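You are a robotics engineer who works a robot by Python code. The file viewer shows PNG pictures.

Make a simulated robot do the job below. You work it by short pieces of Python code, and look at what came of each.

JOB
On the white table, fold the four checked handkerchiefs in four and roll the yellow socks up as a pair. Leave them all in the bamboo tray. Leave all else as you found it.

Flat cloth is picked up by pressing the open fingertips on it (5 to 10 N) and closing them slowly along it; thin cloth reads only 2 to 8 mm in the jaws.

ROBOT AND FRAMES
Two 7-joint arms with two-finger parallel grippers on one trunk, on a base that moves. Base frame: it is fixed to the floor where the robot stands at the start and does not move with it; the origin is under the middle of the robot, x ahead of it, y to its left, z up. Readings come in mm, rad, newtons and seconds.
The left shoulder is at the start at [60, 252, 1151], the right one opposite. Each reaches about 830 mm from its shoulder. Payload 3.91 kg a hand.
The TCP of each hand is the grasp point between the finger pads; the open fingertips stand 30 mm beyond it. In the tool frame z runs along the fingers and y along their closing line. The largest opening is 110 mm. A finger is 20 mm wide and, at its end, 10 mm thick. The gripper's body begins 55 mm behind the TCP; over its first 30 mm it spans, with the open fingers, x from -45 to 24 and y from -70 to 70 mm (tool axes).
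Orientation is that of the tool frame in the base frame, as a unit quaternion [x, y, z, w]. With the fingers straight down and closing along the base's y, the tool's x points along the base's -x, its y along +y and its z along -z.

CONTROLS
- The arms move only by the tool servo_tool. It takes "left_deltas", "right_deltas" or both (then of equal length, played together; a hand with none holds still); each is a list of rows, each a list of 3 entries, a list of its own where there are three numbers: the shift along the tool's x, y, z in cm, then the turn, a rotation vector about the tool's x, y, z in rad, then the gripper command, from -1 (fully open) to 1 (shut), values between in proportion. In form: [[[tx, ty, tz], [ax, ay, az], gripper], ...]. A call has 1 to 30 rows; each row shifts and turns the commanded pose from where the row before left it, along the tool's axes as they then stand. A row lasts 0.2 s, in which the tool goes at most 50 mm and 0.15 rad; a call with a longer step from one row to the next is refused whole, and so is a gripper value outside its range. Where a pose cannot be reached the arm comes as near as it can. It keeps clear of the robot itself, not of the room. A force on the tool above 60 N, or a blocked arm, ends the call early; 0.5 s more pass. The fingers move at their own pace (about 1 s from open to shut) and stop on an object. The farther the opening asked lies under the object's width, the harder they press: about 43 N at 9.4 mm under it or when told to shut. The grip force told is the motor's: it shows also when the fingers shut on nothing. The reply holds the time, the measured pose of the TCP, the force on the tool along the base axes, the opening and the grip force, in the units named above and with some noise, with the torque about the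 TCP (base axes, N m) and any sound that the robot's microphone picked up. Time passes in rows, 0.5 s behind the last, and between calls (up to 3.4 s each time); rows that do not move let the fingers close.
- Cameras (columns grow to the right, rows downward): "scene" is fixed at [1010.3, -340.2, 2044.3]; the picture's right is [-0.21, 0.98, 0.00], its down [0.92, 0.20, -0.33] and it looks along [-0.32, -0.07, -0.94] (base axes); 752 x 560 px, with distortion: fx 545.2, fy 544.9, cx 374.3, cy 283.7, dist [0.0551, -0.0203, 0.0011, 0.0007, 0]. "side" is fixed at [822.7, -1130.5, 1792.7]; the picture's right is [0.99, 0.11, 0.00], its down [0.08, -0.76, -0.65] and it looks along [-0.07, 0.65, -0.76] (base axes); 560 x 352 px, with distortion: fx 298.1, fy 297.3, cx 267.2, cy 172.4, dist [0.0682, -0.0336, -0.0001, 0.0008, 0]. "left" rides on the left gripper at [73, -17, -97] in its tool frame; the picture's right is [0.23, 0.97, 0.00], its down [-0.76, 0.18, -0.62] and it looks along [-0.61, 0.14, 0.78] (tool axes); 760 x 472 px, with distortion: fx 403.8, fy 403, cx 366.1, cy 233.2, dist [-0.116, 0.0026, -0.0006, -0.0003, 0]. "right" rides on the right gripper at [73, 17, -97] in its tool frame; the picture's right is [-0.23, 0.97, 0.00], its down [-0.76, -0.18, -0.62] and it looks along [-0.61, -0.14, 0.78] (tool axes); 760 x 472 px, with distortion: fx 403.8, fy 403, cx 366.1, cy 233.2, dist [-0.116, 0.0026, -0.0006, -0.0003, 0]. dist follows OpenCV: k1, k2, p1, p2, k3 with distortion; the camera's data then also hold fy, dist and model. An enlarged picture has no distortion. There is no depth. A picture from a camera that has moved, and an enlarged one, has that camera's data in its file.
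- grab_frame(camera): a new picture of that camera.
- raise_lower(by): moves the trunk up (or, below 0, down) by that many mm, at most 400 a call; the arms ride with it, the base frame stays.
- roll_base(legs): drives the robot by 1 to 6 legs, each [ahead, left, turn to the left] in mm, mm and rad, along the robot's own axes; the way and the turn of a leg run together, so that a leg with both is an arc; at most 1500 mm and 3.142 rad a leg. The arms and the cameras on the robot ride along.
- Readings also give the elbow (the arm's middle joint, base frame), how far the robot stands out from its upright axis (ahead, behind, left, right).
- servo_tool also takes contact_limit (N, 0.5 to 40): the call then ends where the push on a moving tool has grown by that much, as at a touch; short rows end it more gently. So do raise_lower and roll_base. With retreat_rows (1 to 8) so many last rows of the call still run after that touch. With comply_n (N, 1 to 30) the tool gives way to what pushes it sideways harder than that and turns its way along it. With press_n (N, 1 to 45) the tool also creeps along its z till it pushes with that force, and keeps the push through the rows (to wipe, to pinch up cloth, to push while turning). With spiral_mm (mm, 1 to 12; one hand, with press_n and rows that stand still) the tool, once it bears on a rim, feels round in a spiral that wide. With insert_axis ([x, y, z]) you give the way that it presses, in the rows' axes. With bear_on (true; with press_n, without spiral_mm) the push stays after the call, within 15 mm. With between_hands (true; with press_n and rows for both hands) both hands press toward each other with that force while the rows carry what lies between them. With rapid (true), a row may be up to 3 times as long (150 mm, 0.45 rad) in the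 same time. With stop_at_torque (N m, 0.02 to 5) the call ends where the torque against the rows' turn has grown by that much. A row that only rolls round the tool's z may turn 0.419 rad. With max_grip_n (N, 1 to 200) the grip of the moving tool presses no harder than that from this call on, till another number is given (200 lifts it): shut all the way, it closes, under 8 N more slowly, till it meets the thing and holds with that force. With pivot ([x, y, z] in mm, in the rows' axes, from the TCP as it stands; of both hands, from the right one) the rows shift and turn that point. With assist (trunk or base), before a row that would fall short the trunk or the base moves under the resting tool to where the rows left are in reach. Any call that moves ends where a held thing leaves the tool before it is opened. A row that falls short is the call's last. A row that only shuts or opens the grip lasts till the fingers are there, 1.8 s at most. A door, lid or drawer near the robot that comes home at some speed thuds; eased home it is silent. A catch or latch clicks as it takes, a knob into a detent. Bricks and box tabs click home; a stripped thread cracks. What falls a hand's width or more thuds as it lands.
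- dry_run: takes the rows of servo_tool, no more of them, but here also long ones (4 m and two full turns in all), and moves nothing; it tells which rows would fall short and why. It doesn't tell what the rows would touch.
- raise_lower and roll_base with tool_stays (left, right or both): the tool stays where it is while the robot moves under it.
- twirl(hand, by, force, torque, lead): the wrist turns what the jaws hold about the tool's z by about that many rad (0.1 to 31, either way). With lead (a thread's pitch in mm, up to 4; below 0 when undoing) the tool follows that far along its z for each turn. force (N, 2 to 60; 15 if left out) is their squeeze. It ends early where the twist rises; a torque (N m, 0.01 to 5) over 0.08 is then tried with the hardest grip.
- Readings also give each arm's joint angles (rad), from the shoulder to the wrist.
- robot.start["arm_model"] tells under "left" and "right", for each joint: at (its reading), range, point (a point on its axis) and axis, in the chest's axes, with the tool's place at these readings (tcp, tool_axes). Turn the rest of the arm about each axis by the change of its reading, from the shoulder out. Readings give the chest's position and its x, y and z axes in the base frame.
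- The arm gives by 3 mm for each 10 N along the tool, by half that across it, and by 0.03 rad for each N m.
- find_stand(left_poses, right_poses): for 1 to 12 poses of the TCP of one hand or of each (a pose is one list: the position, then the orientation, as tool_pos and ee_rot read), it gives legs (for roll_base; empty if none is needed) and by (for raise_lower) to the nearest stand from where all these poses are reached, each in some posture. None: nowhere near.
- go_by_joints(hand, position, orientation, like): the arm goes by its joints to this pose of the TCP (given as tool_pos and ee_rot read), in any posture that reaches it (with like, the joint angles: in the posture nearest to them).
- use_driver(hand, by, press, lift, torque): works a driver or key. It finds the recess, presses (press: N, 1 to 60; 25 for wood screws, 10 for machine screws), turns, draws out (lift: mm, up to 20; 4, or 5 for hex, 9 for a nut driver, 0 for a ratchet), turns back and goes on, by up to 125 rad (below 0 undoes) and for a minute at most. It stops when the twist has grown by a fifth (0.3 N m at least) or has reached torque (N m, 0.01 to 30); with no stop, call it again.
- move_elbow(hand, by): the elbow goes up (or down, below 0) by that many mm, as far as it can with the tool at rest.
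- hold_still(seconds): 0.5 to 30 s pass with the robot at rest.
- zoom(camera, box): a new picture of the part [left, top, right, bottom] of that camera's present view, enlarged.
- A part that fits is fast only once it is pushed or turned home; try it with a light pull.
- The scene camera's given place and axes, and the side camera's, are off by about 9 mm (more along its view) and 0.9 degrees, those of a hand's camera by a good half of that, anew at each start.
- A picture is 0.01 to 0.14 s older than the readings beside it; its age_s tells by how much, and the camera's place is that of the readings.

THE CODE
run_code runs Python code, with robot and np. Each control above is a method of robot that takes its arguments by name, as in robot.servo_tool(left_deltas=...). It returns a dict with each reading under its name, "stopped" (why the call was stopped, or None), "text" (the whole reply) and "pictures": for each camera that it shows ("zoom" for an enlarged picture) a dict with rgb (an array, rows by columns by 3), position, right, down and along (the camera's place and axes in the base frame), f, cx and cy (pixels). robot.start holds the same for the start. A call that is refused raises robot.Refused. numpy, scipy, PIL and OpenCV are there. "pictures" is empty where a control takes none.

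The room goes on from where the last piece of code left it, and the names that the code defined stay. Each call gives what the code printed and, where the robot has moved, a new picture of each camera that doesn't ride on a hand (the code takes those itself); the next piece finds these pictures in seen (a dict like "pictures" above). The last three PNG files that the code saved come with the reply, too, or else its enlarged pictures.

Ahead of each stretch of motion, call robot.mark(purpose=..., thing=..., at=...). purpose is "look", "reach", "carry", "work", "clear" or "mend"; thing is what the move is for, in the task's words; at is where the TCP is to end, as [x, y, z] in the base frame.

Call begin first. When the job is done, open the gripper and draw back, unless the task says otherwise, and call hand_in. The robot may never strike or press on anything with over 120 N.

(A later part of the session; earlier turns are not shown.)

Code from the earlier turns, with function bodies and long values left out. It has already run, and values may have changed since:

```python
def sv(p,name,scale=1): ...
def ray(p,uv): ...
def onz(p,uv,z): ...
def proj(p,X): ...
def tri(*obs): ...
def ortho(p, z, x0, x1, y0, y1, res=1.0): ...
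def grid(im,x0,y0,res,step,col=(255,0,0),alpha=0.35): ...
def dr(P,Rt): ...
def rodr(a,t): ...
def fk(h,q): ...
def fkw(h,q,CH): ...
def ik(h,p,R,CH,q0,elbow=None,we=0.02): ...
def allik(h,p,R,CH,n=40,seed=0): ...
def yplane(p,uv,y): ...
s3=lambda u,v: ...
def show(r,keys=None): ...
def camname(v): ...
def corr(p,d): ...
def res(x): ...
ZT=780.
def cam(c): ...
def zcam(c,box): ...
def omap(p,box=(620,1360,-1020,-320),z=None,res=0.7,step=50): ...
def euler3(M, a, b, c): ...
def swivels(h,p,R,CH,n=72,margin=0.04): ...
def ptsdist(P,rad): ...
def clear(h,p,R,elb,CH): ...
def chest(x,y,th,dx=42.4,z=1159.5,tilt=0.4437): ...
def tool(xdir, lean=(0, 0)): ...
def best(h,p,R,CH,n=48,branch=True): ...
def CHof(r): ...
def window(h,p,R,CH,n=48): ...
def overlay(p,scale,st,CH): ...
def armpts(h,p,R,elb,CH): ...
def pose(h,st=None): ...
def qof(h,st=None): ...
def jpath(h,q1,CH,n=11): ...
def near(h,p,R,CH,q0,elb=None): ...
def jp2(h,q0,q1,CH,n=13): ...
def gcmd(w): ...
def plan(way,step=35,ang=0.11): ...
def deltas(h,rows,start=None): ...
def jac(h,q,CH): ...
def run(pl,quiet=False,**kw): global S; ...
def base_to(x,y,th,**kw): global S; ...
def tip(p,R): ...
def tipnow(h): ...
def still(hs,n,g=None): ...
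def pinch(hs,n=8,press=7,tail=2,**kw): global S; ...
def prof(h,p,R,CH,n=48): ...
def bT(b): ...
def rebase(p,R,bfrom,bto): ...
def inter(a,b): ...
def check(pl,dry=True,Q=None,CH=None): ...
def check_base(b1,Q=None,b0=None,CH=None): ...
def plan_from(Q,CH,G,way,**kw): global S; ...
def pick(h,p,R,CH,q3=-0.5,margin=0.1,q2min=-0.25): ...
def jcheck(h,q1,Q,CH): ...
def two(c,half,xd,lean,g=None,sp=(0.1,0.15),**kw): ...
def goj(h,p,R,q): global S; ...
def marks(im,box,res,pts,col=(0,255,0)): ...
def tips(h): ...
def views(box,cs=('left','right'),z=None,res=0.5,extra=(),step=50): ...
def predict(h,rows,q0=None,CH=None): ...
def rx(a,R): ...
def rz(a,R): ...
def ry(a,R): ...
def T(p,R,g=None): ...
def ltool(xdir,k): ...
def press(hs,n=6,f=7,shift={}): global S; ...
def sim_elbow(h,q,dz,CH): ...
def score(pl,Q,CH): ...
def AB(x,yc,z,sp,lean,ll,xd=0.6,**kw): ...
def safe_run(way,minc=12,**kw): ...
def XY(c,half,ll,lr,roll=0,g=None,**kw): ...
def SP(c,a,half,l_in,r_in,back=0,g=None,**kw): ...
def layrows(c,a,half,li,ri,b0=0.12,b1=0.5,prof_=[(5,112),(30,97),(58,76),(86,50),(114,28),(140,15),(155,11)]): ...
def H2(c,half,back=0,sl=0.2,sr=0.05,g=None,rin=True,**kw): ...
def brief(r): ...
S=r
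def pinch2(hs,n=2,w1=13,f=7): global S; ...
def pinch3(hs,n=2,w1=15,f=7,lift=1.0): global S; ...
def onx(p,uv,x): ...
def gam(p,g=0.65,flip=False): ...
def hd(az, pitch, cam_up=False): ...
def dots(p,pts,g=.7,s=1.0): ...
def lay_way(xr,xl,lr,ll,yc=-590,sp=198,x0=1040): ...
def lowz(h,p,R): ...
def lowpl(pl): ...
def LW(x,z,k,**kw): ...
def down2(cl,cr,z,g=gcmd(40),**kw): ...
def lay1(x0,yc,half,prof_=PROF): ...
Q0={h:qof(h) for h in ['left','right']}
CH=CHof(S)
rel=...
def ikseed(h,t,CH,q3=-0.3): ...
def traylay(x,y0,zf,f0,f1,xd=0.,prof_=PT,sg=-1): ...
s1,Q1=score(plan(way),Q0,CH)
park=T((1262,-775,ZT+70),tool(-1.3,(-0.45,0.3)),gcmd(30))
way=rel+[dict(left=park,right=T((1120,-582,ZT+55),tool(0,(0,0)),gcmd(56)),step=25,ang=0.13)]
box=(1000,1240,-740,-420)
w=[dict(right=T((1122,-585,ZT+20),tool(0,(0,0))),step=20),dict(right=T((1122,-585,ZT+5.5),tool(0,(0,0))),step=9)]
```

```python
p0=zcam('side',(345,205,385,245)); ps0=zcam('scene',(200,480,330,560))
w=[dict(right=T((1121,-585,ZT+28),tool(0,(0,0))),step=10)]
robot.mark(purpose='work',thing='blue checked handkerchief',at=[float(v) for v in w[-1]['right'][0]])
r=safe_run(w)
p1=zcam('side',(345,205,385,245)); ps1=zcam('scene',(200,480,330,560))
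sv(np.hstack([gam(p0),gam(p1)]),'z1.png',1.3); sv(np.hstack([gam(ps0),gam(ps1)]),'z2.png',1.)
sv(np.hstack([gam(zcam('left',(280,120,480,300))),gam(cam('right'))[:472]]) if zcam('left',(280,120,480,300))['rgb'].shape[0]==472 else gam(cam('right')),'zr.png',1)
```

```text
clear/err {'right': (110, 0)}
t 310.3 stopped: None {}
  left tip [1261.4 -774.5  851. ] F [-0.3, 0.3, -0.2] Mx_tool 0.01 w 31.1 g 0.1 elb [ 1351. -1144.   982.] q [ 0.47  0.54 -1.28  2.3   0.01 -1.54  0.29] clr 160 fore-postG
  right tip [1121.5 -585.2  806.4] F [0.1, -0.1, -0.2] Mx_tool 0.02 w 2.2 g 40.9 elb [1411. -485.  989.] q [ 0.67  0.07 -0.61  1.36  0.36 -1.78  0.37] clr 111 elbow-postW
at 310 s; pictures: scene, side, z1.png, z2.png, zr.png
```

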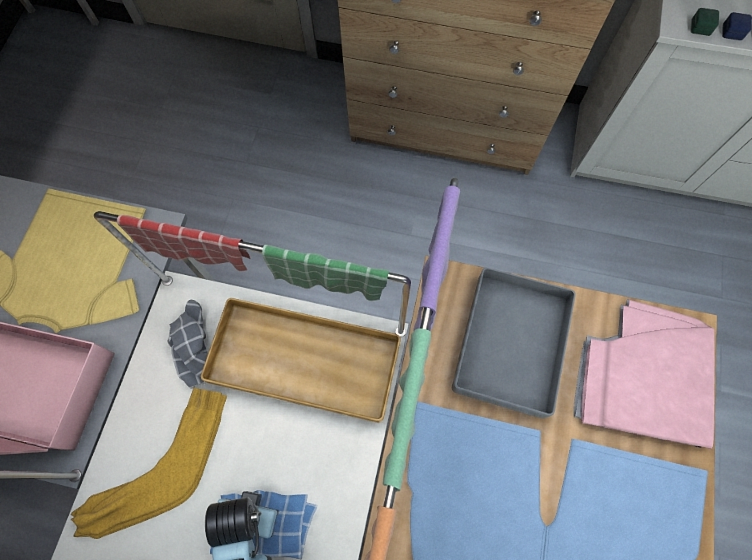

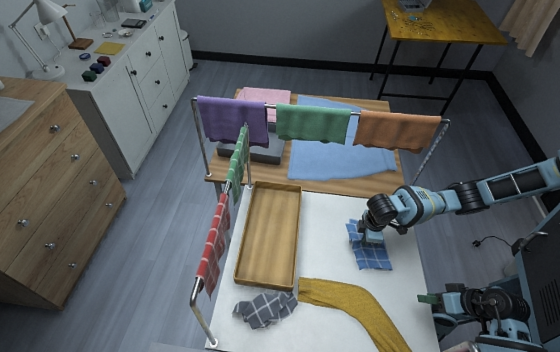

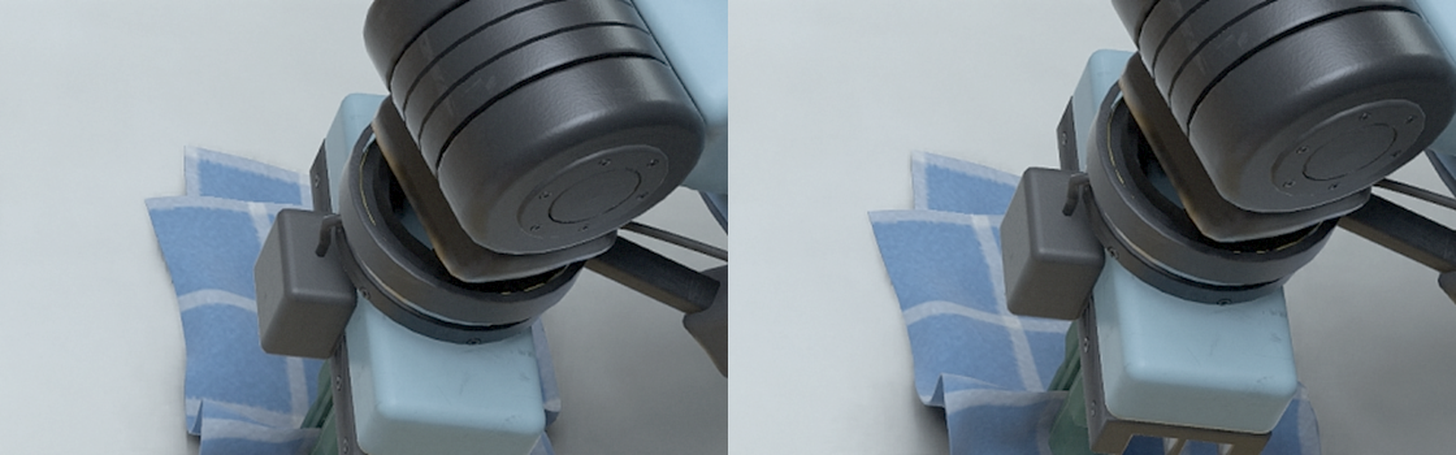

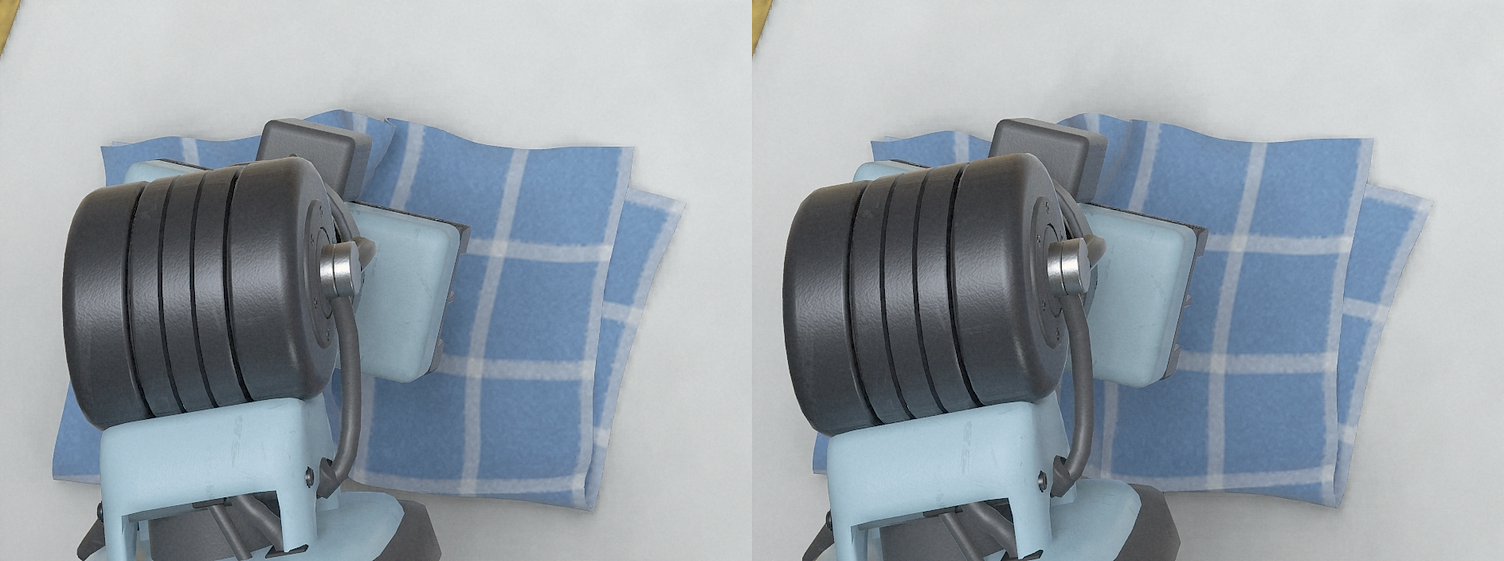

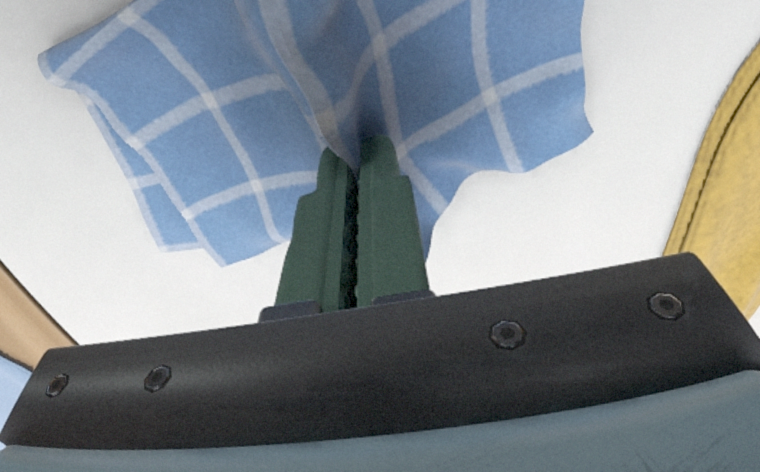

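```python
sv(gam(zcam('left',(300,160,440,290)),.5),'zl.png',1.6); sv(gam(zcam('side',(348,228,378,262)),.5),'z1.png',2); sv(gam(zcam('scene',(240,482,280,512)),.6),'z2.png',1.2)
```

```text
at 310 s; pictures: zl.png, z1.png, z2.png
```

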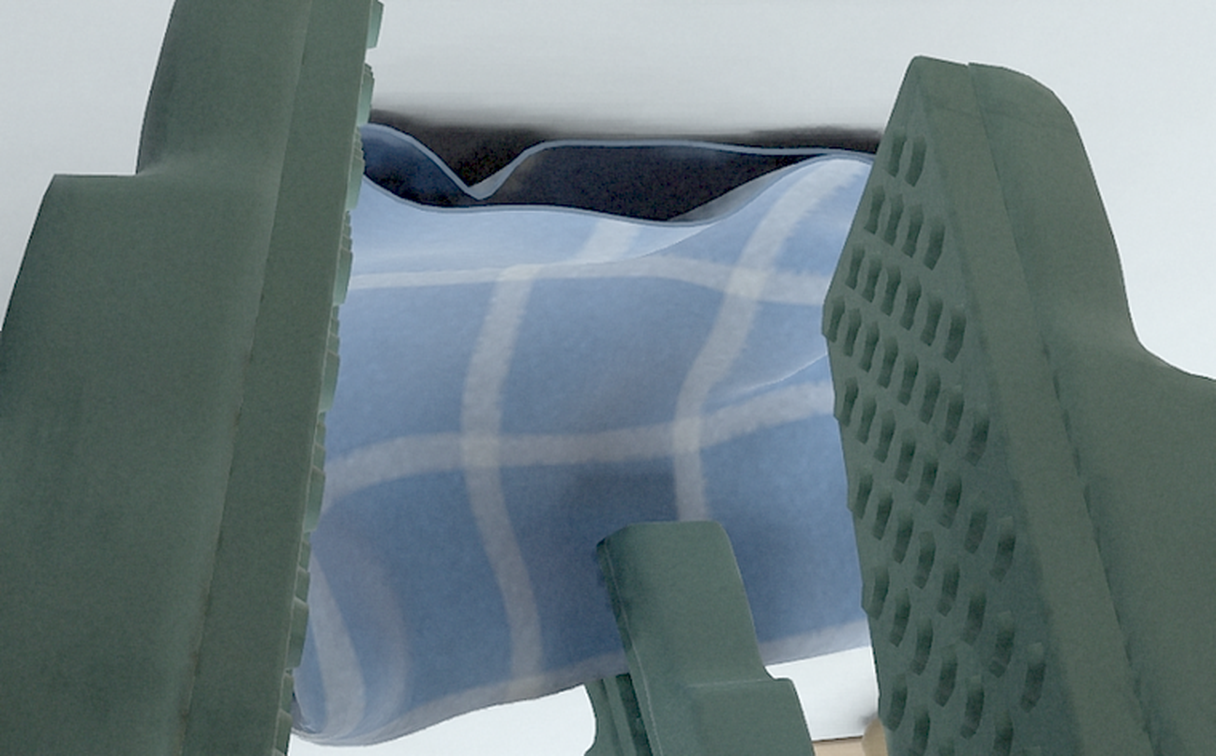

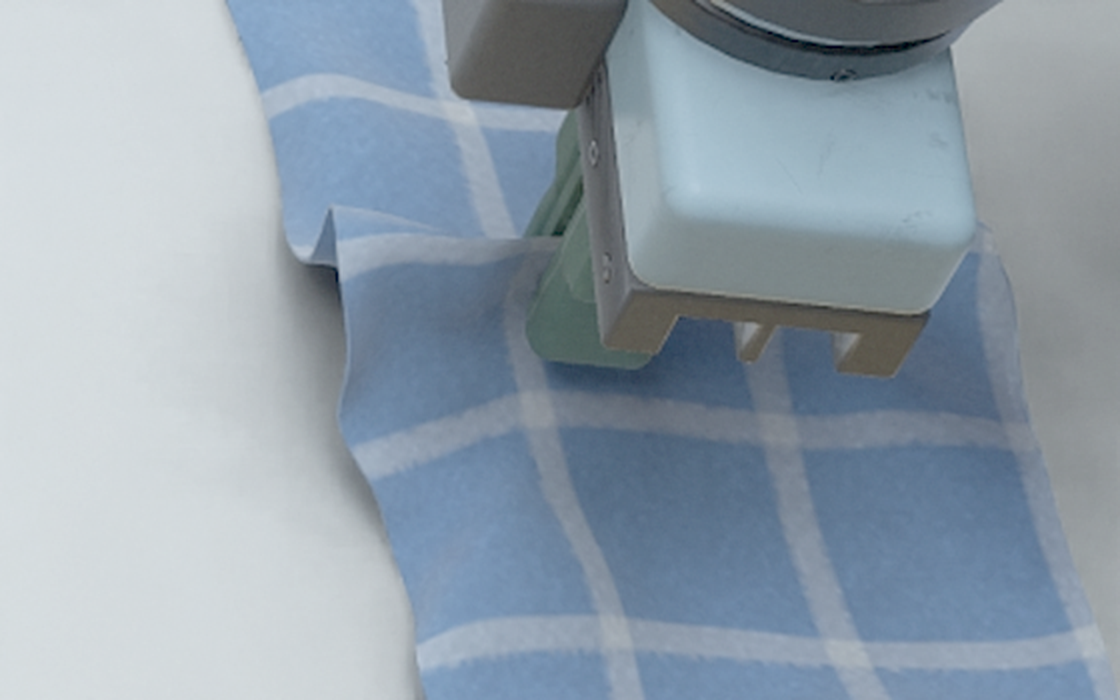

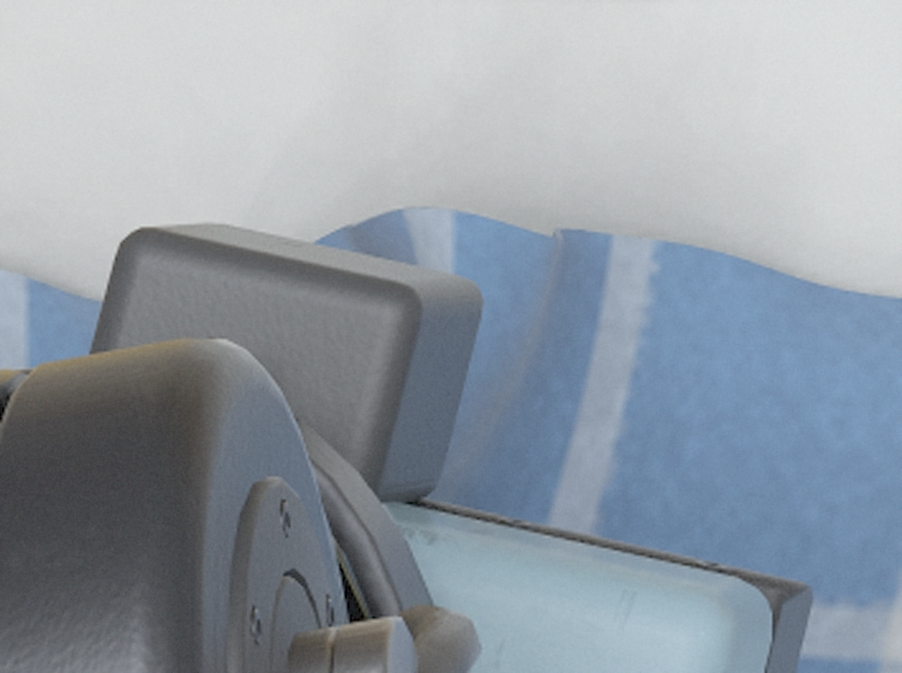

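```python
r=safe_run([dict(right=T((1121,-585,ZT+58),tool(0,(0,0))),step=12)])
sv(gam(zcam('left',(290,150,460,320)),.5),'zl.png',1.4); sv(gam(zcam('side',(340,212,400,282)),.5),'z1.png',2); sv(gam(zcam('scene',(200,480,330,560)),.6),'z2.png',1.2)
```

```text
clear/err {'right': (106, 0)}
t 311.3 stopped: None {}
  left tip [1261.6 -774.5  850.9] F [-0.4, 0.4, -0.2] Mx_tool 0.02 w 31.1 g 0.0 elb [ 1351. -1144.   982.] q [ 0.47  0.54 -1.28  2.3   0.01 -1.54  0.29] clr 160 fore-postG
  right tip [1120.4 -585.   838.2] F [0.0, -0.4, -0.2] Mx_tool 0.07 w 2.2 g 41.1 elb [1404. -484.  994.] q [ 0.69  0.07 -0.59  1.42  0.37 -1.87  0.39] clr 106 elbow-postW
at 311 s; pictures: scene, side, zl.png, z1.png, z2.png
```

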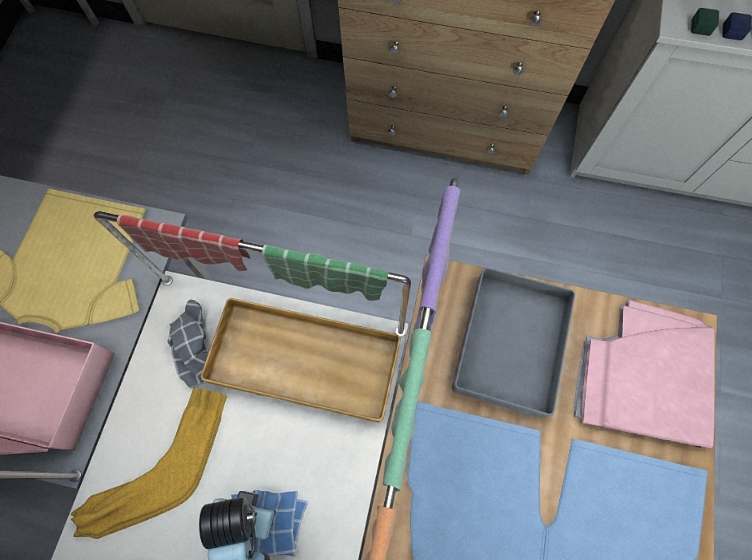

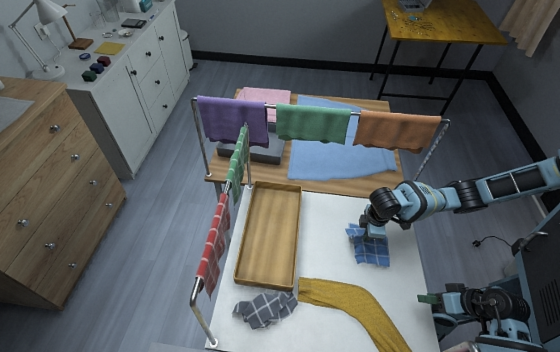

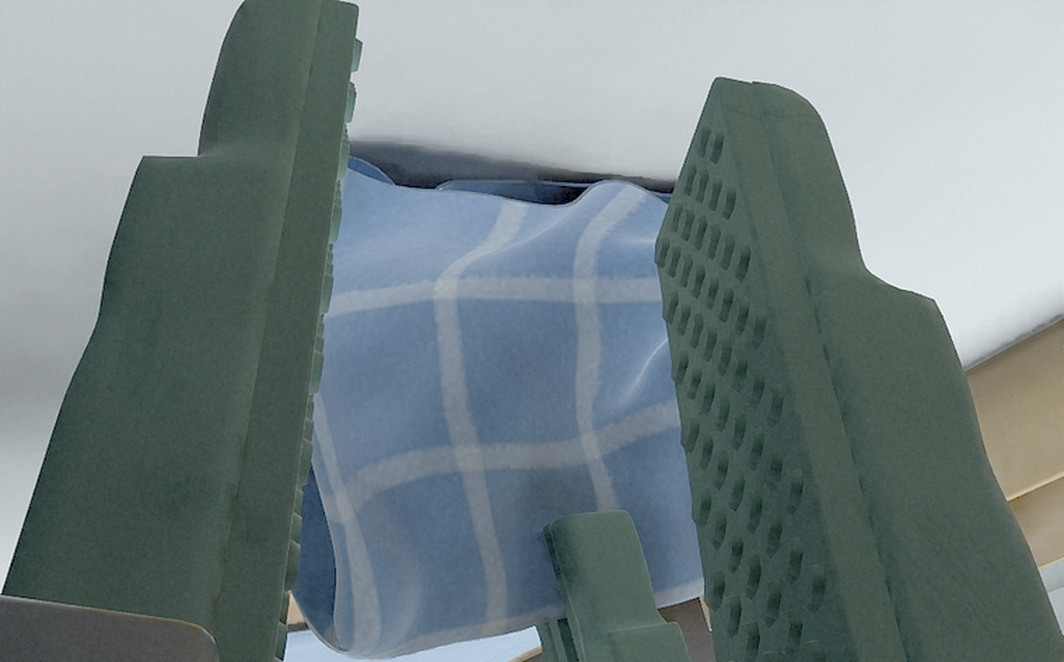

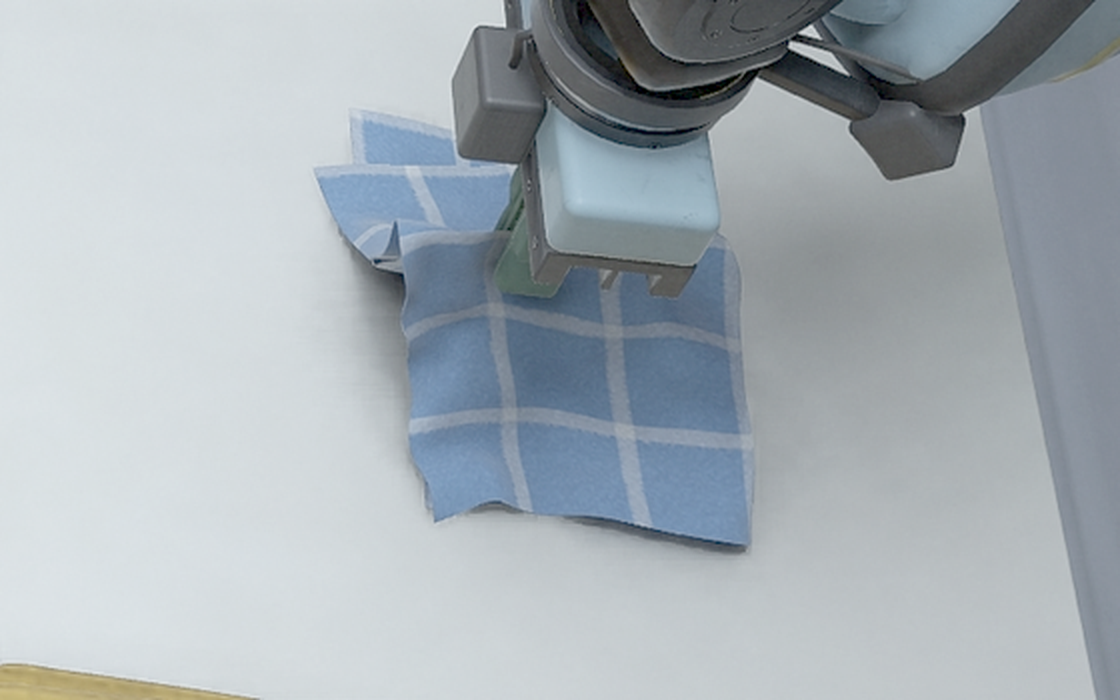

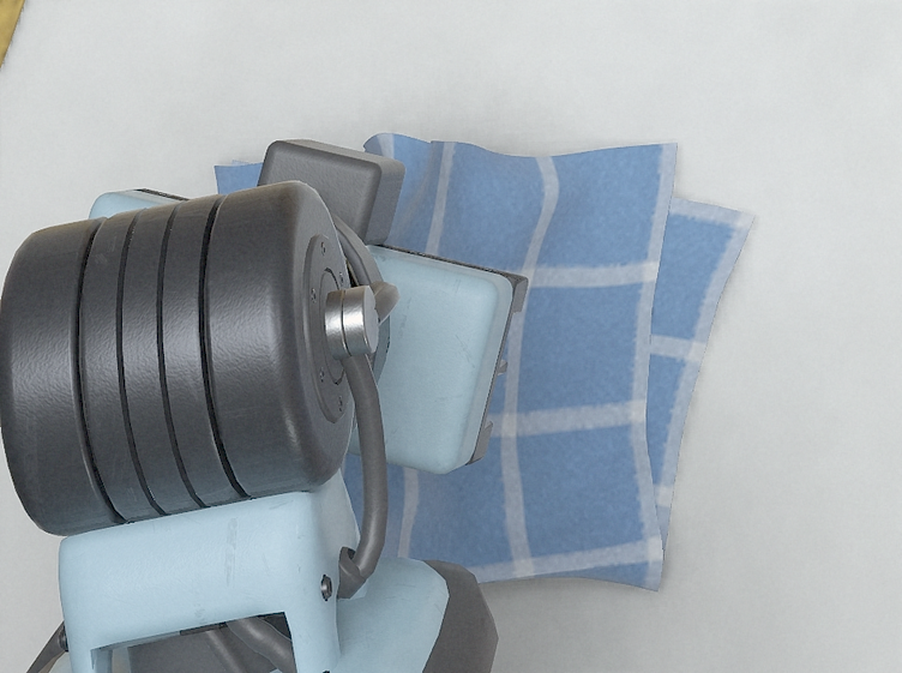

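```python
w=[dict(right=T((1108,-582,ZT+95),tool(0,(-0.06,0))),step=14),dict(right=T((1075,-572,ZT+135),tool(-0.05,(-0.12,0))),step=18),dict(right=T((1000,-545,ZT+180),tool(-0.2,(-0.15,0.0))),step=22)]
robot.mark(purpose='carry',thing='blue checked handkerchief',at=[float(v) for v in w[-1]['right'][0]])
r=safe_run(w)
sv(gam(zcam('left',(290,150,560,380)),.5),'zl.png',1.4); sv(gam(zcam('side',(300,190,380,270)),.6),'z1.png',2); sv(gam(cam('right'),.6),'z2.png',1.2)
```

```text
clear/err {'right': (78, 0)}
t 314.5 stopped: None {}
  left tip [1261.6 -774.4  850.8] F [-0.2, 0.3, -0.2] Mx_tool 0.00 w 31.1 g 0.0 elb [ 1351. -1144.   982.] q [ 0.47  0.54 -1.28  2.3   0.01 -1.54  0.29] clr 160 fore-postG
  right tip [ 999.4 -544.2  958.9] F [0.1, -0.2, -0.1] Mx_tool 0.03 w 2.2 g 40.7 elb [1321. -487. 1083.] q [ 1.05 -0.01 -0.46  1.12  0.36 -1.82  0.42] clr 79 elbow-towel
at 315 s; pictures: scene, side, zl.png, z1.png, z2.png
```

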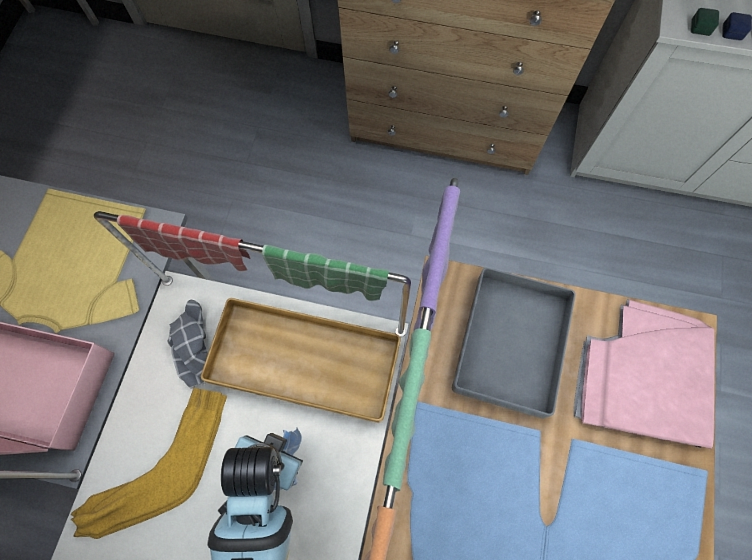

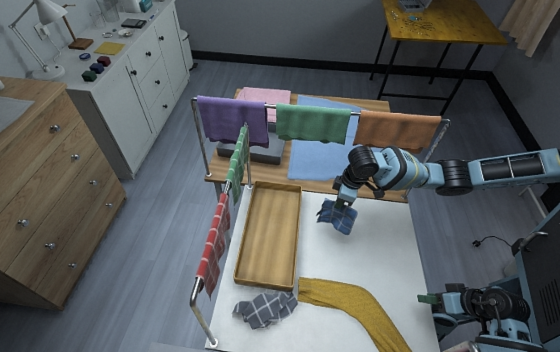

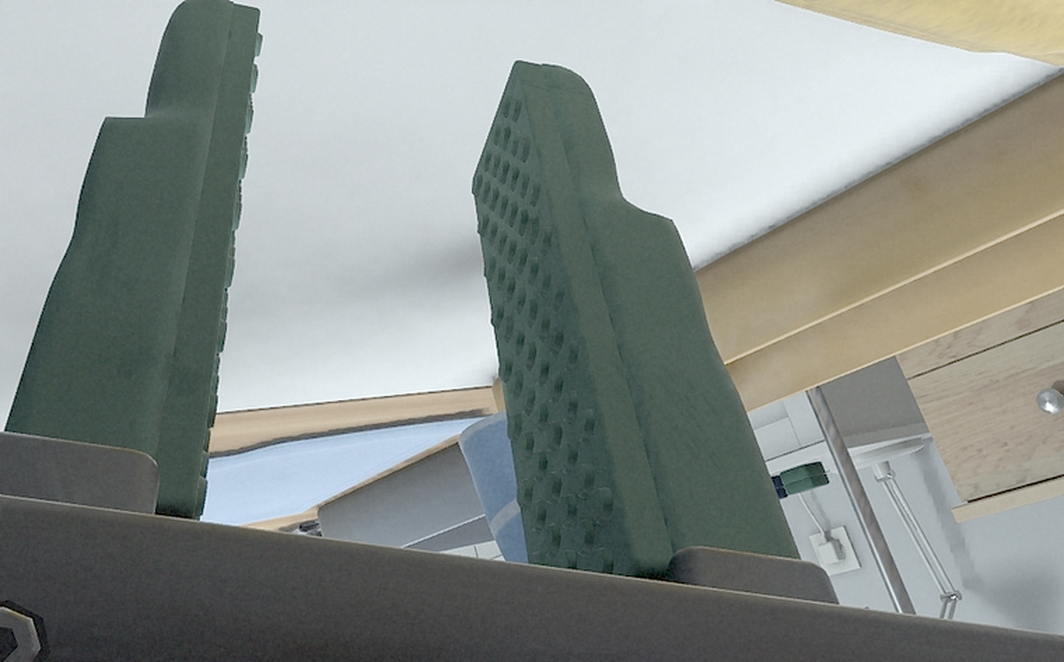

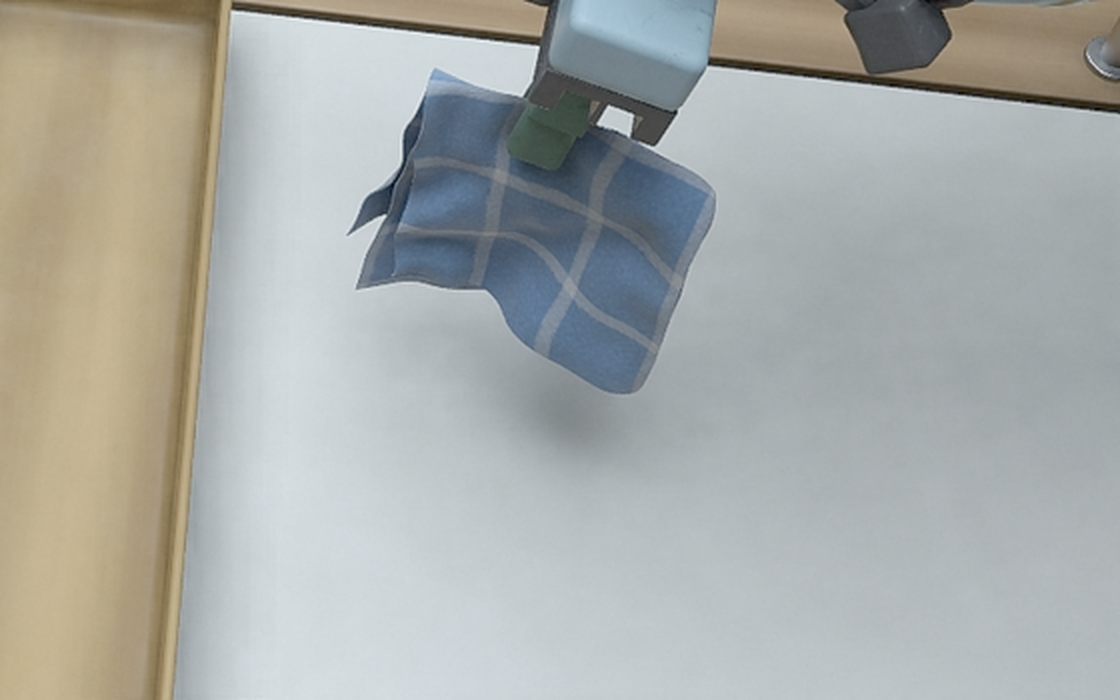

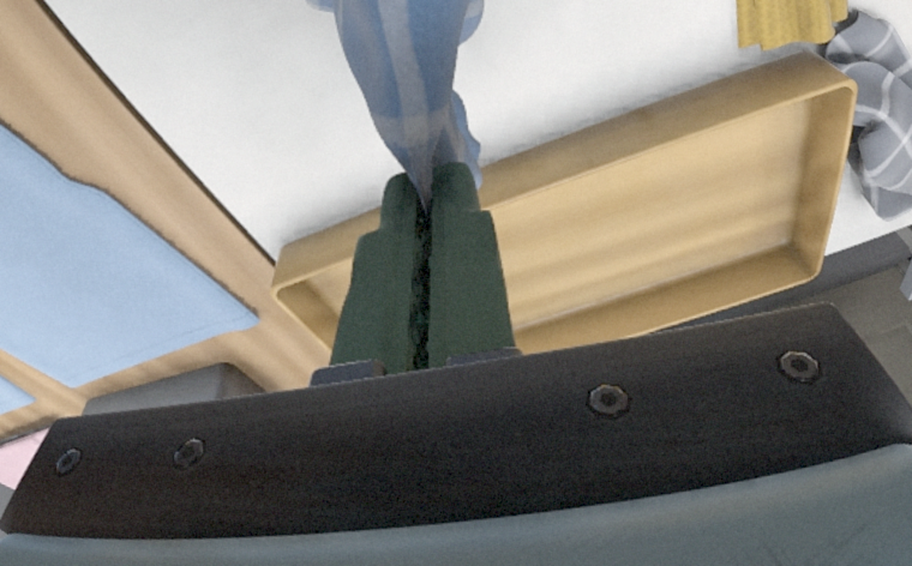

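```python
B_TRAY=(1415,-795,np.pi)
Qn={h:qof(h) for h in ['left','right']}
C2=check_base(B_TRAY)
pn=rebase(*pose('right'),S['robot x, y, heading'],B_TRAY)[0]
robot.mark(purpose='carry',thing='blue checked handkerchief',at=[float(v) for v in pn])
r=base_to(*B_TRAY)
sv(gam(zcam('side',(220,200,330,310)),.6),'z1.png',2); sv(gam(cam('right'),.6),'z2.png',1.2)
L=traylay(783,-700,785,.12,.28,sg=1); pl=plan([dict(right=t,step=16) for t in L]); check(pl); print(lowpl(pl))
```

```text
base move left min 70 fore-postG end 70 [1146. -857.  876.]
base move right min 78 elbow-towel end 140 [ 829. -683.  988.]
base [1456.9, -783.5, 3.077]
t 320.1 stopped: stopped in leg 1: the robot was blocked (the scanner: something stands in the base's way); the commanded pose is now the measured one {'stops so far': 1, 'stopped in leg 1': "the robot was blocked (the scanner: something stands in the base's way); the commanded pose is now the measured one"}
  left tip [1168.7 -825.1  850.7] F [-0.3, 0.2, -0.3] Mx_tool 0.01 w 31.1 g 0.2 elb [ 1314. -1176.   982.] q [ 0.47  0.54 -1.28  2.3   0.01 -1.54  0.29] clr 95 fore-postG
  right tip [ 874.3 -638.2  958.1] F [0.2, -0.2, -0.1] Mx_tool 0.05 w 2.2 g 41.2 elb [1183. -531. 1082.] q [ 1.04 -0.01 -0.46  1.12  0.36 -1.82  0.42] clr 121 elbow-towel
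right 23 rows; min clear 73 fore-towel @22; max err 45; end q [ 1.08  0.03 -0.02  0.38  0.58 -1.07 -0.2 ] elb [1178. -504. 1094.]
  arms apart 216 @7
dry: right hand would fall short: row 6, 7, 8 (row 6: the arm is stretched; short by 17.0 mm and 0.017 rad; the last pose is in reach with the trunk moved by -100.0 mm; with assist the robot looks for a place from which the rows are in reach)
{'right': 50}
at 320 s; pictures: scene, side, z1.png, z2.png
```

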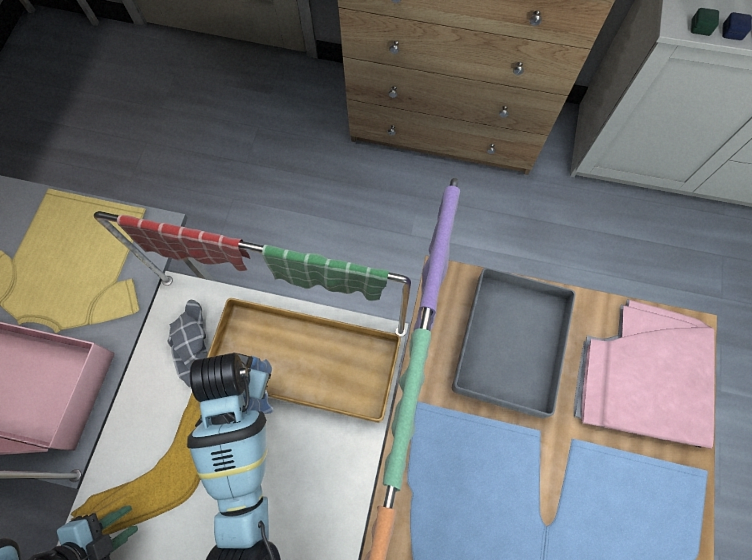

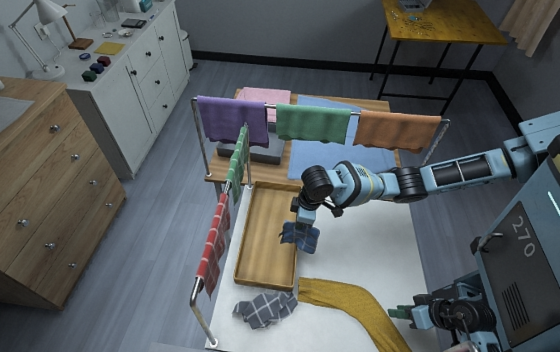

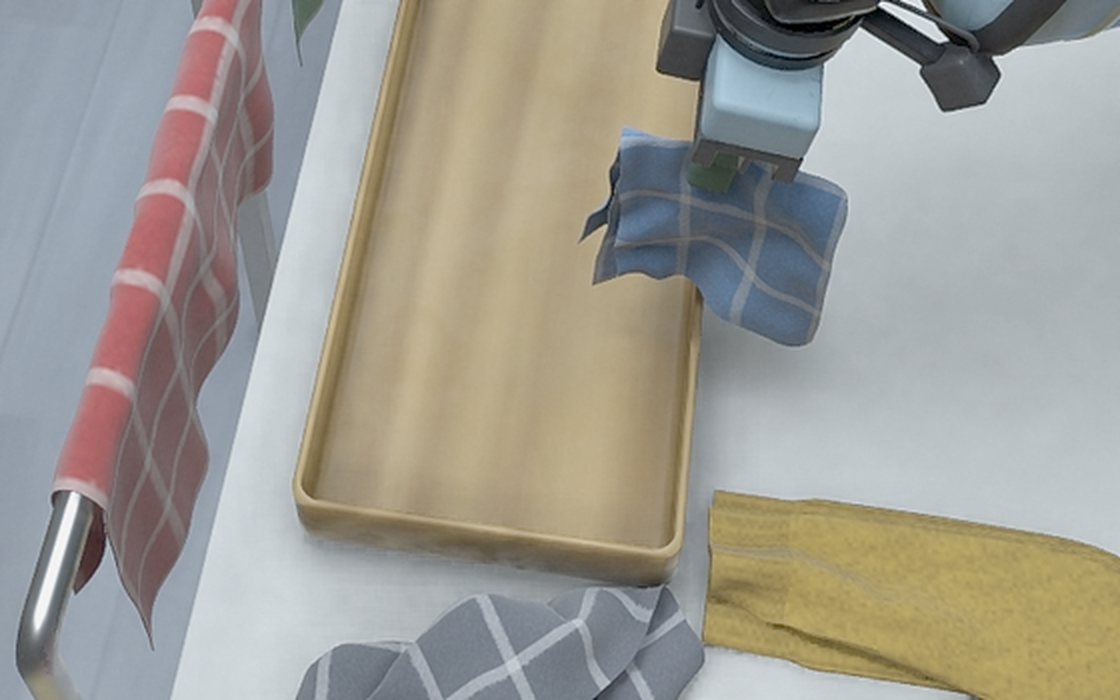

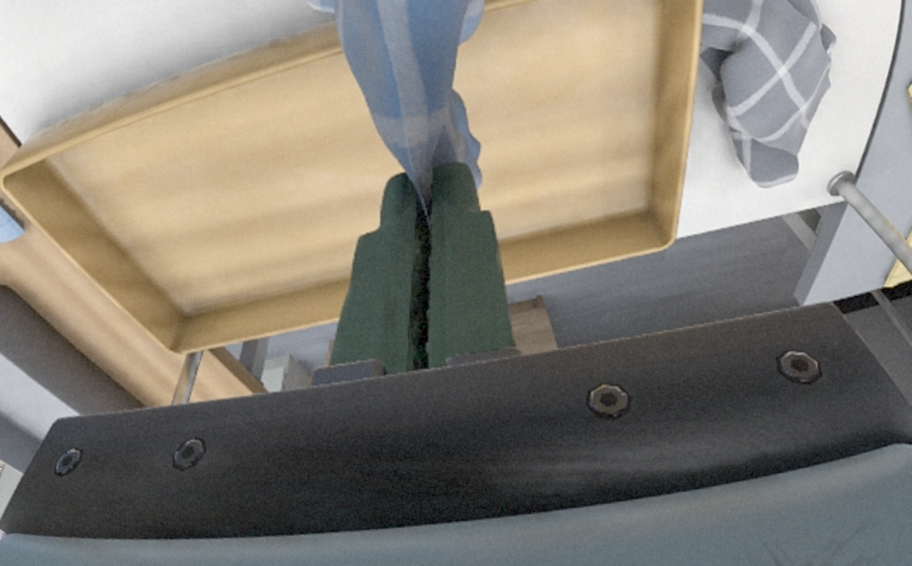

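```python
def chest_low(b,by):
    t=by/100.
    return chest(*b,dx=-16.5+58.9*t if t<=1 else 42.4+16*(t-1),z=1261.7-102.2*t,tilt=.125+.3187*t if t<=1 else .4437+.12*(t-1))
def sim_trunk(by0,by1,Q,b,stay=('left','right')):
    Q=dict(Q); P0={h:fkw(h,Q[h],chest_low(b,by0))[:2] for h in Q}; worst={h:(999,0) for h in Q}
    for by in np.linspace(by0,by1,11)[1:]:
        C=chest_low(b,by)
        for h in Q:
            p,R=P0[h]; p=p if h in stay else p-np.array([0,0,by-by0]); o=predict(h,[(p,R,0)],Q[h],C)[0]; Q[h]=o[0]; worst[h]=(min(worst[h][0],round(o[2][0])),max(worst[h][1],round(o[3])))
    return Q,C,worst
b=S['robot x, y, heading']; Qn={h:qof(h) for h in ['left','right']}
Q2,C2,wst=sim_trunk(0,100,Qn,b); print(wst,Q2)
for f0,f1 in [(.05,.15),(.12,.25),(.15,.35)]:
    pl=plan_from(Q2,C2,None,[dict(right=t) for t in traylay(778,-695,785,f0,f1,sg=1)]); s,Q3=score(pl,Q2,C2); print(f0,f1,s,Q3['right'].round(2))
print(S['text'][-700:])
sv(gam(zcam('side',(400,120,560,352)),.5),'z1.png',2)
```

```text
{'left': (-56, 35), 'right': (30, 0)} {'left': array([ 1.64,  0.26, -1.87,  2.47,  0.59, -1.86,  1.12]), 'right': array([ 1.6 ,  0.28, -0.86,  1.49,  0.96, -1.96,  0.86])}
0.05 0.15 {'right': (43, 0)} [ 1.52  0.25 -0.67  0.62  1.17 -1.37  0.07]
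0.12 0.25 {'right': (35, 0)} [ 1.42  0.32 -0.66  0.86  1.15 -1.29  0.19]
0.15 0.35 {'right': (35, 0)} [ 1.33  0.37 -0.66  1.02  1.11 -1.2   0.27]
 -637.3, 987.8]
right_ee_rot: [0.997, -0.023, -0.073, 0.017]
right_contact_force: [0.2, -0.2, -0.1]
right_torque: [0.05, 0.05, -0.02]
right_grip_width: 2.2
right_grip_force: 41.2
right_joint angles: [1.045, -0.009, -0.457, 1.121, 0.358, -1.822, 0.424]
right_elbow: [1183.0, -531.1, 1082.0]
trunk travel left (down, up): [-515.0, 0.0]
robot x, y, heading: [1456.9, -783.5, 3.077]
stands out: [620.0, 280.0, 470.0, 310.0]
chest position: [1469.7, -785.3, 1262.8]
chest axes: [[-0.9911, 0.0626, -0.1178], [-0.063, -0.998, 0.0], [-0.1175, 0.0074, 0.993]]
stops so far: 1
stopped in leg 1: the robot was blocked (the scanner: something stands in the base's way); the commanded pose is now the measured one
at 320 s; pictures: z1.png
```

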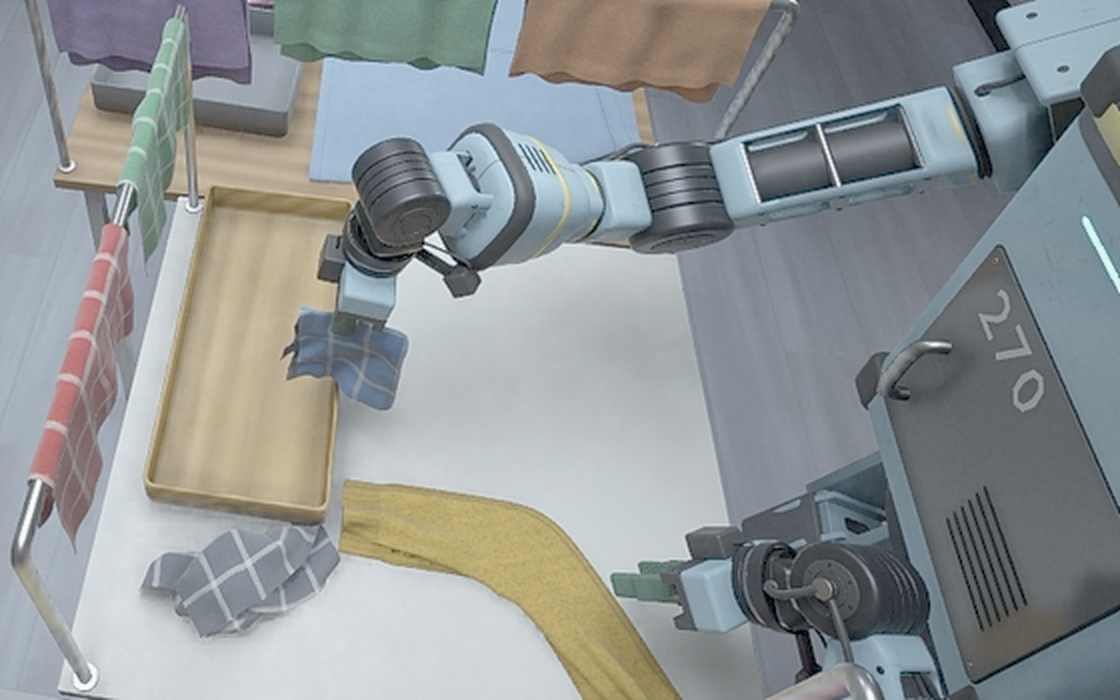

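```python
for by in (40,55,70):
    Q2,C2,wst=sim_trunk(0,by,Qn,b); o=[]
    for f0,f1 in [(.05,.2),(.12,.28),(.15,.38)]:
        pl=plan_from(Q2,C2,None,[dict(right=t) for t in traylay(778,-695,785,f0,f1,sg=1)]); s,Q3=score(pl,Q2,C2); o.append((s['right'],float(Q3['right'][3].round(2))))
    print(by,wst,Q2['left'].round(2),o)
for nm,t in [('a',T((1160,-740,930),tool(-1.3,(-0.5,0.5)))),('b',T((1120,-760,900),tool(-1.3,(-0.6,0.4)))),('c',T((1200,-700,900),tool(-1.3,(-0.3,0.6))))]:
    s,Q1=score(plan([dict(left=t)]),Qn,CHof(S)); print(nm,s,[sim_trunk(0,by,Q1,b)[2]['left'] for by in (70,100)],Q1['left'].round(2))
```

```text
40 {'left': (94, 0), 'right': (99, 0)} [ 0.56  0.5  -1.24  2.44 -0.   -1.71  0.25] [((60, 25), 0.17), ((66, 17), 0.46), ((59, 16), 0.08)]
55 {'left': (83, 8), 'right': (74, 0)} [ 0.66  0.47 -1.28  2.46  0.01 -1.79  0.29] [((57, 22), 0.08), ((61, 10), 0.08), ((59, 14), 0.08)]
70 {'left': (56, 19), 'right': (56, 0)} [ 0.85  0.44 -1.39  2.46  0.09 -1.88  0.42] [((58, 13), 0.16), ((51, 1), 0.63), ((47, 0), 0.85)]
a {'left': (80, 0)} [(-1, 24), (-40, 36)] [ 0.57  0.43 -1.26  2.35  0.08 -1.41  0.21]
b {'left': (69, 0)} [(56, 2), (14, 22)] [ 0.58  0.46 -1.29  2.24 -0.04 -1.37  0.2 ]
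c {'left': (87, 0)} [(73, 3), (9, 20)] [ 0.52  0.38 -1.26  2.25  0.26 -1.28  0.21]
at 320 s; pictures: none, as the robot has not moved
```

```python
res=[]
for x in (1060,1110,1160):
  for y in (-780,-720):
    for z in (830,870):
      for ln in [(-0.6,0.4),(-0.45,0.6),(-0.75,0.35)]:
        t=T((x,y,z),tool(-1.3,ln)); 
        if lowz('left',t[0],t[1])<35: continue
        s,Q1=score(plan([dict(left=t)]),Qn,CHof(S)); w_=sim_trunk(0,90,Q1,b)[2]['left']; res.append((min(s['left'][0],w_[0])-3*w_[1],x,y,z,ln,s['left'],w_))
for r_ in sorted(res,reverse=True)[:6]: print(r_)
```

```text
(107, 1160, -780, 830, (-0.75, 0.35), (107, 0), (136, 0))
(106, 1160, -720, 830, (-0.75, 0.35), (106, 0), (134, 0))
(105, 1160, -720, 870, (-0.75, 0.35), (105, 0), (127, 0))
(100, 1160, -720, 830, (-0.6, 0.4), (100, 0), (106, 0))
(98, 1160, -720, 870, (-0.6, 0.4), (98, 0), (99, 0))
(95, 1110, -720, 830, (-0.75, 0.35), (96, 0), (95, 0))
at 320 s; pictures: none, as the robot has not moved
```

```python
w=[dict(left=T((1160,-765,845),tool(-1.3,(-0.72,0.35))),right=T((835,-668,955),tool(0,(-0.17,0))),step=20)]
pl=plan(w); print(lowpl(pl)); s,Q1=score(pl,Qn,CHof(S)); print(s,sim_trunk(0,90,Q1,b)[2])
robot.mark(purpose='carry',thing='blue checked handkerchief',at=[float(v) for v in w[-1]['right'][0]])
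r=safe_run(w)
if r is not None and not r['stopped']:
    S=robot.raise_lower(by=-85,tool_stays='both'); brief(S); print(S['chest position'],S['chest axes'],S['trunk travel left (down, up)'])
    for f0,f1 in [(.03,.15),(.08,.25)]:
        pl=plan([dict(right=t,step=16) for t in traylay(778,-695,785,f0,f1,sg=1)]); check(pl)
```

```text
{'left': 59, 'right': 255}
{'left': (104, 0), 'right': (130, 0)} {'left': (125, 0), 'right': (104, 0)}
clear/err {'left': (104, 0), 'right': (130, 0)}
t 322.0 stopped: None {'stops so far': 1}
  left tip [1159.6 -764.9  845.2] F [-0.5, 0.2, -0.3] Mx_tool 0.01 w 31.1 g 0.1 elb [ 1329. -1150.   965.] q [ 0.43  0.46 -1.45  2.13 -0.48 -1.3   0.33] clr 127 fore-postG
  right tip [ 834.9 -668.4  956.4] F [0.2, -0.2, -0.1] Mx_tool 0.04 w 2.2 g 41.0 elb [1161. -566. 1128.] q [ 1.2  -0.12 -0.49  0.79  0.33 -1.65  0.37] clr 154 upper-railW
t 324.2 stopped: None {'stops so far': 1}
  left tip [1159.3 -765.   845.8] F [-0.5, 0.1, -0.3] Mx_tool 0.01 w 31.1 g 0.0 elb [ 1314. -1126.   855.] q [ 0.59  0.38 -1.41  2.44 -0.56 -1.58  0.09] clr 121 fore-postG
  right tip [ 834.9 -668.3  956.9] F [0.3, 0.0, 0.0] Mx_tool 0.00 w 2.2 g 40.6 elb [1111. -542. 1024.] q [ 1.45 -0.05 -0.5   1.23  0.39 -2.01  0.49] clr 131 upper-railW
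[1414.8, -782.0, 1176.6] [[-0.915, 0.0578, -0.3992], [-0.063, -0.998, 0.0], [-0.3984, 0.0252, 0.9169]] [-430.0, 85.0]
right 21 rows; min clear 58 fore-towel @20; max err 3; end q [ 1.43  0.12 -0.23  0.55  0.76 -1.43 -0.05] elb [1117. -477. 1021.]
  arms apart 205 @3
dry: every row is in reach
right 21 rows; min clear 63 fore-towel @20; max err 0; end q [ 1.3   0.15 -0.21  0.81  0.75 -1.42  0.04] elb [1141. -469.  982.]
  arms apart 202 @3
dry: every row is in reach
at 325 s; pictures: scene, side
```

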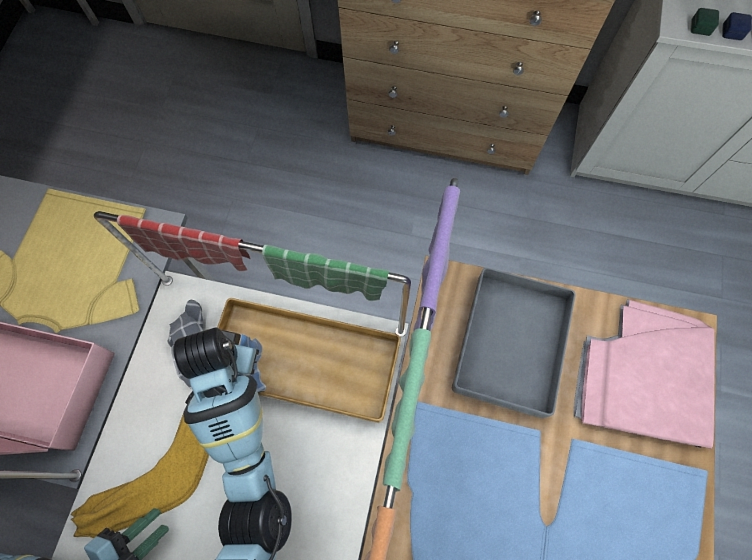

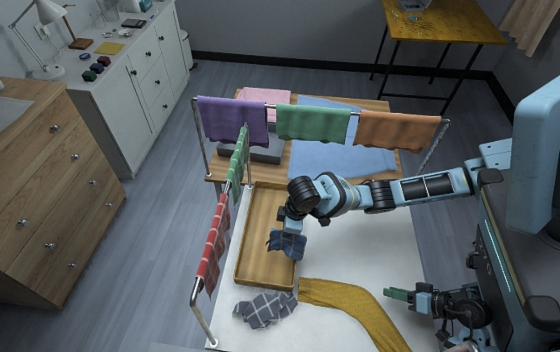

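```python
L=traylay(776,-697,785,.06,.22,sg=1)
w=[dict(right=T((782,-700,945),tool(0,(-0.08,0))),step=20),dict(right=T((776,-706,912),rodr(np.array([1.,0,0]),-0.06)@tool(0,(-0.06,0))),step=17)]+[dict(right=t,step=16) for t in L]
print(w[-1]['right'][1][:,2]); pl=plan(w); check(pl)
robot.mark(purpose='carry',thing='blue checked handkerchief',at=[float(v) for v in w[-1]['right'][0]])
r=safe_run(w)
sv(gam(zcam('side',(220,190,330,300)),.7),'z1.png',2); sv(gam(cam('right'),.7),'z2.png',1.2); sv(gam(zcam('scene',(200,290,400,430)),.7),'z3.png',1.2)
```

```text
[-0.22 -0.47 -0.86]
right 23 rows; min clear 62 fore-towel @22; max err 3; end q [ 1.34  0.14 -0.24  0.73  0.77 -1.41  0.02] elb [1133. -471.  995.]
  arms apart 207 @1
dry: right hand would fall short: row 6 (row 6: the arm is stretched; short by 5.0 mm and 0.017 rad; another posture of the arm reaches the last pose; with assist the robot looks for a place from which the rows are in reach)
clear/err {'right': (62, 3)}
t 327.8 stopped: None {'right hand out of reach, approached as far as the arm can': 'row 6 (row 6: the arm is stretched; short by 5.0 mm and 0.017 rad)', 'stops so far': 1}
  left tip [1159.7 -765.   844.3] F [-0.4, 0.2, -0.4] Mx_tool -0.00 w 31.1 g 0.0 elb [ 1315. -1126.   855.] q [ 0.58  0.39 -1.41  2.44 -0.56 -1.57  0.09] clr 121 fore-postG
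  right tip [ 778.3 -704.4  915. ] F [0.0, -0.2, -0.1] Mx_tool 0.05 w 2.2 g 40.1 elb [1089. -611. 1144.] q [ 1.82 -0.27 -0.49  0.24  0.48 -1.55  0.32] clr 78 wrist-rail
at 329 s; pictures: scene, side, z1.png, z2.png, z3.png
```

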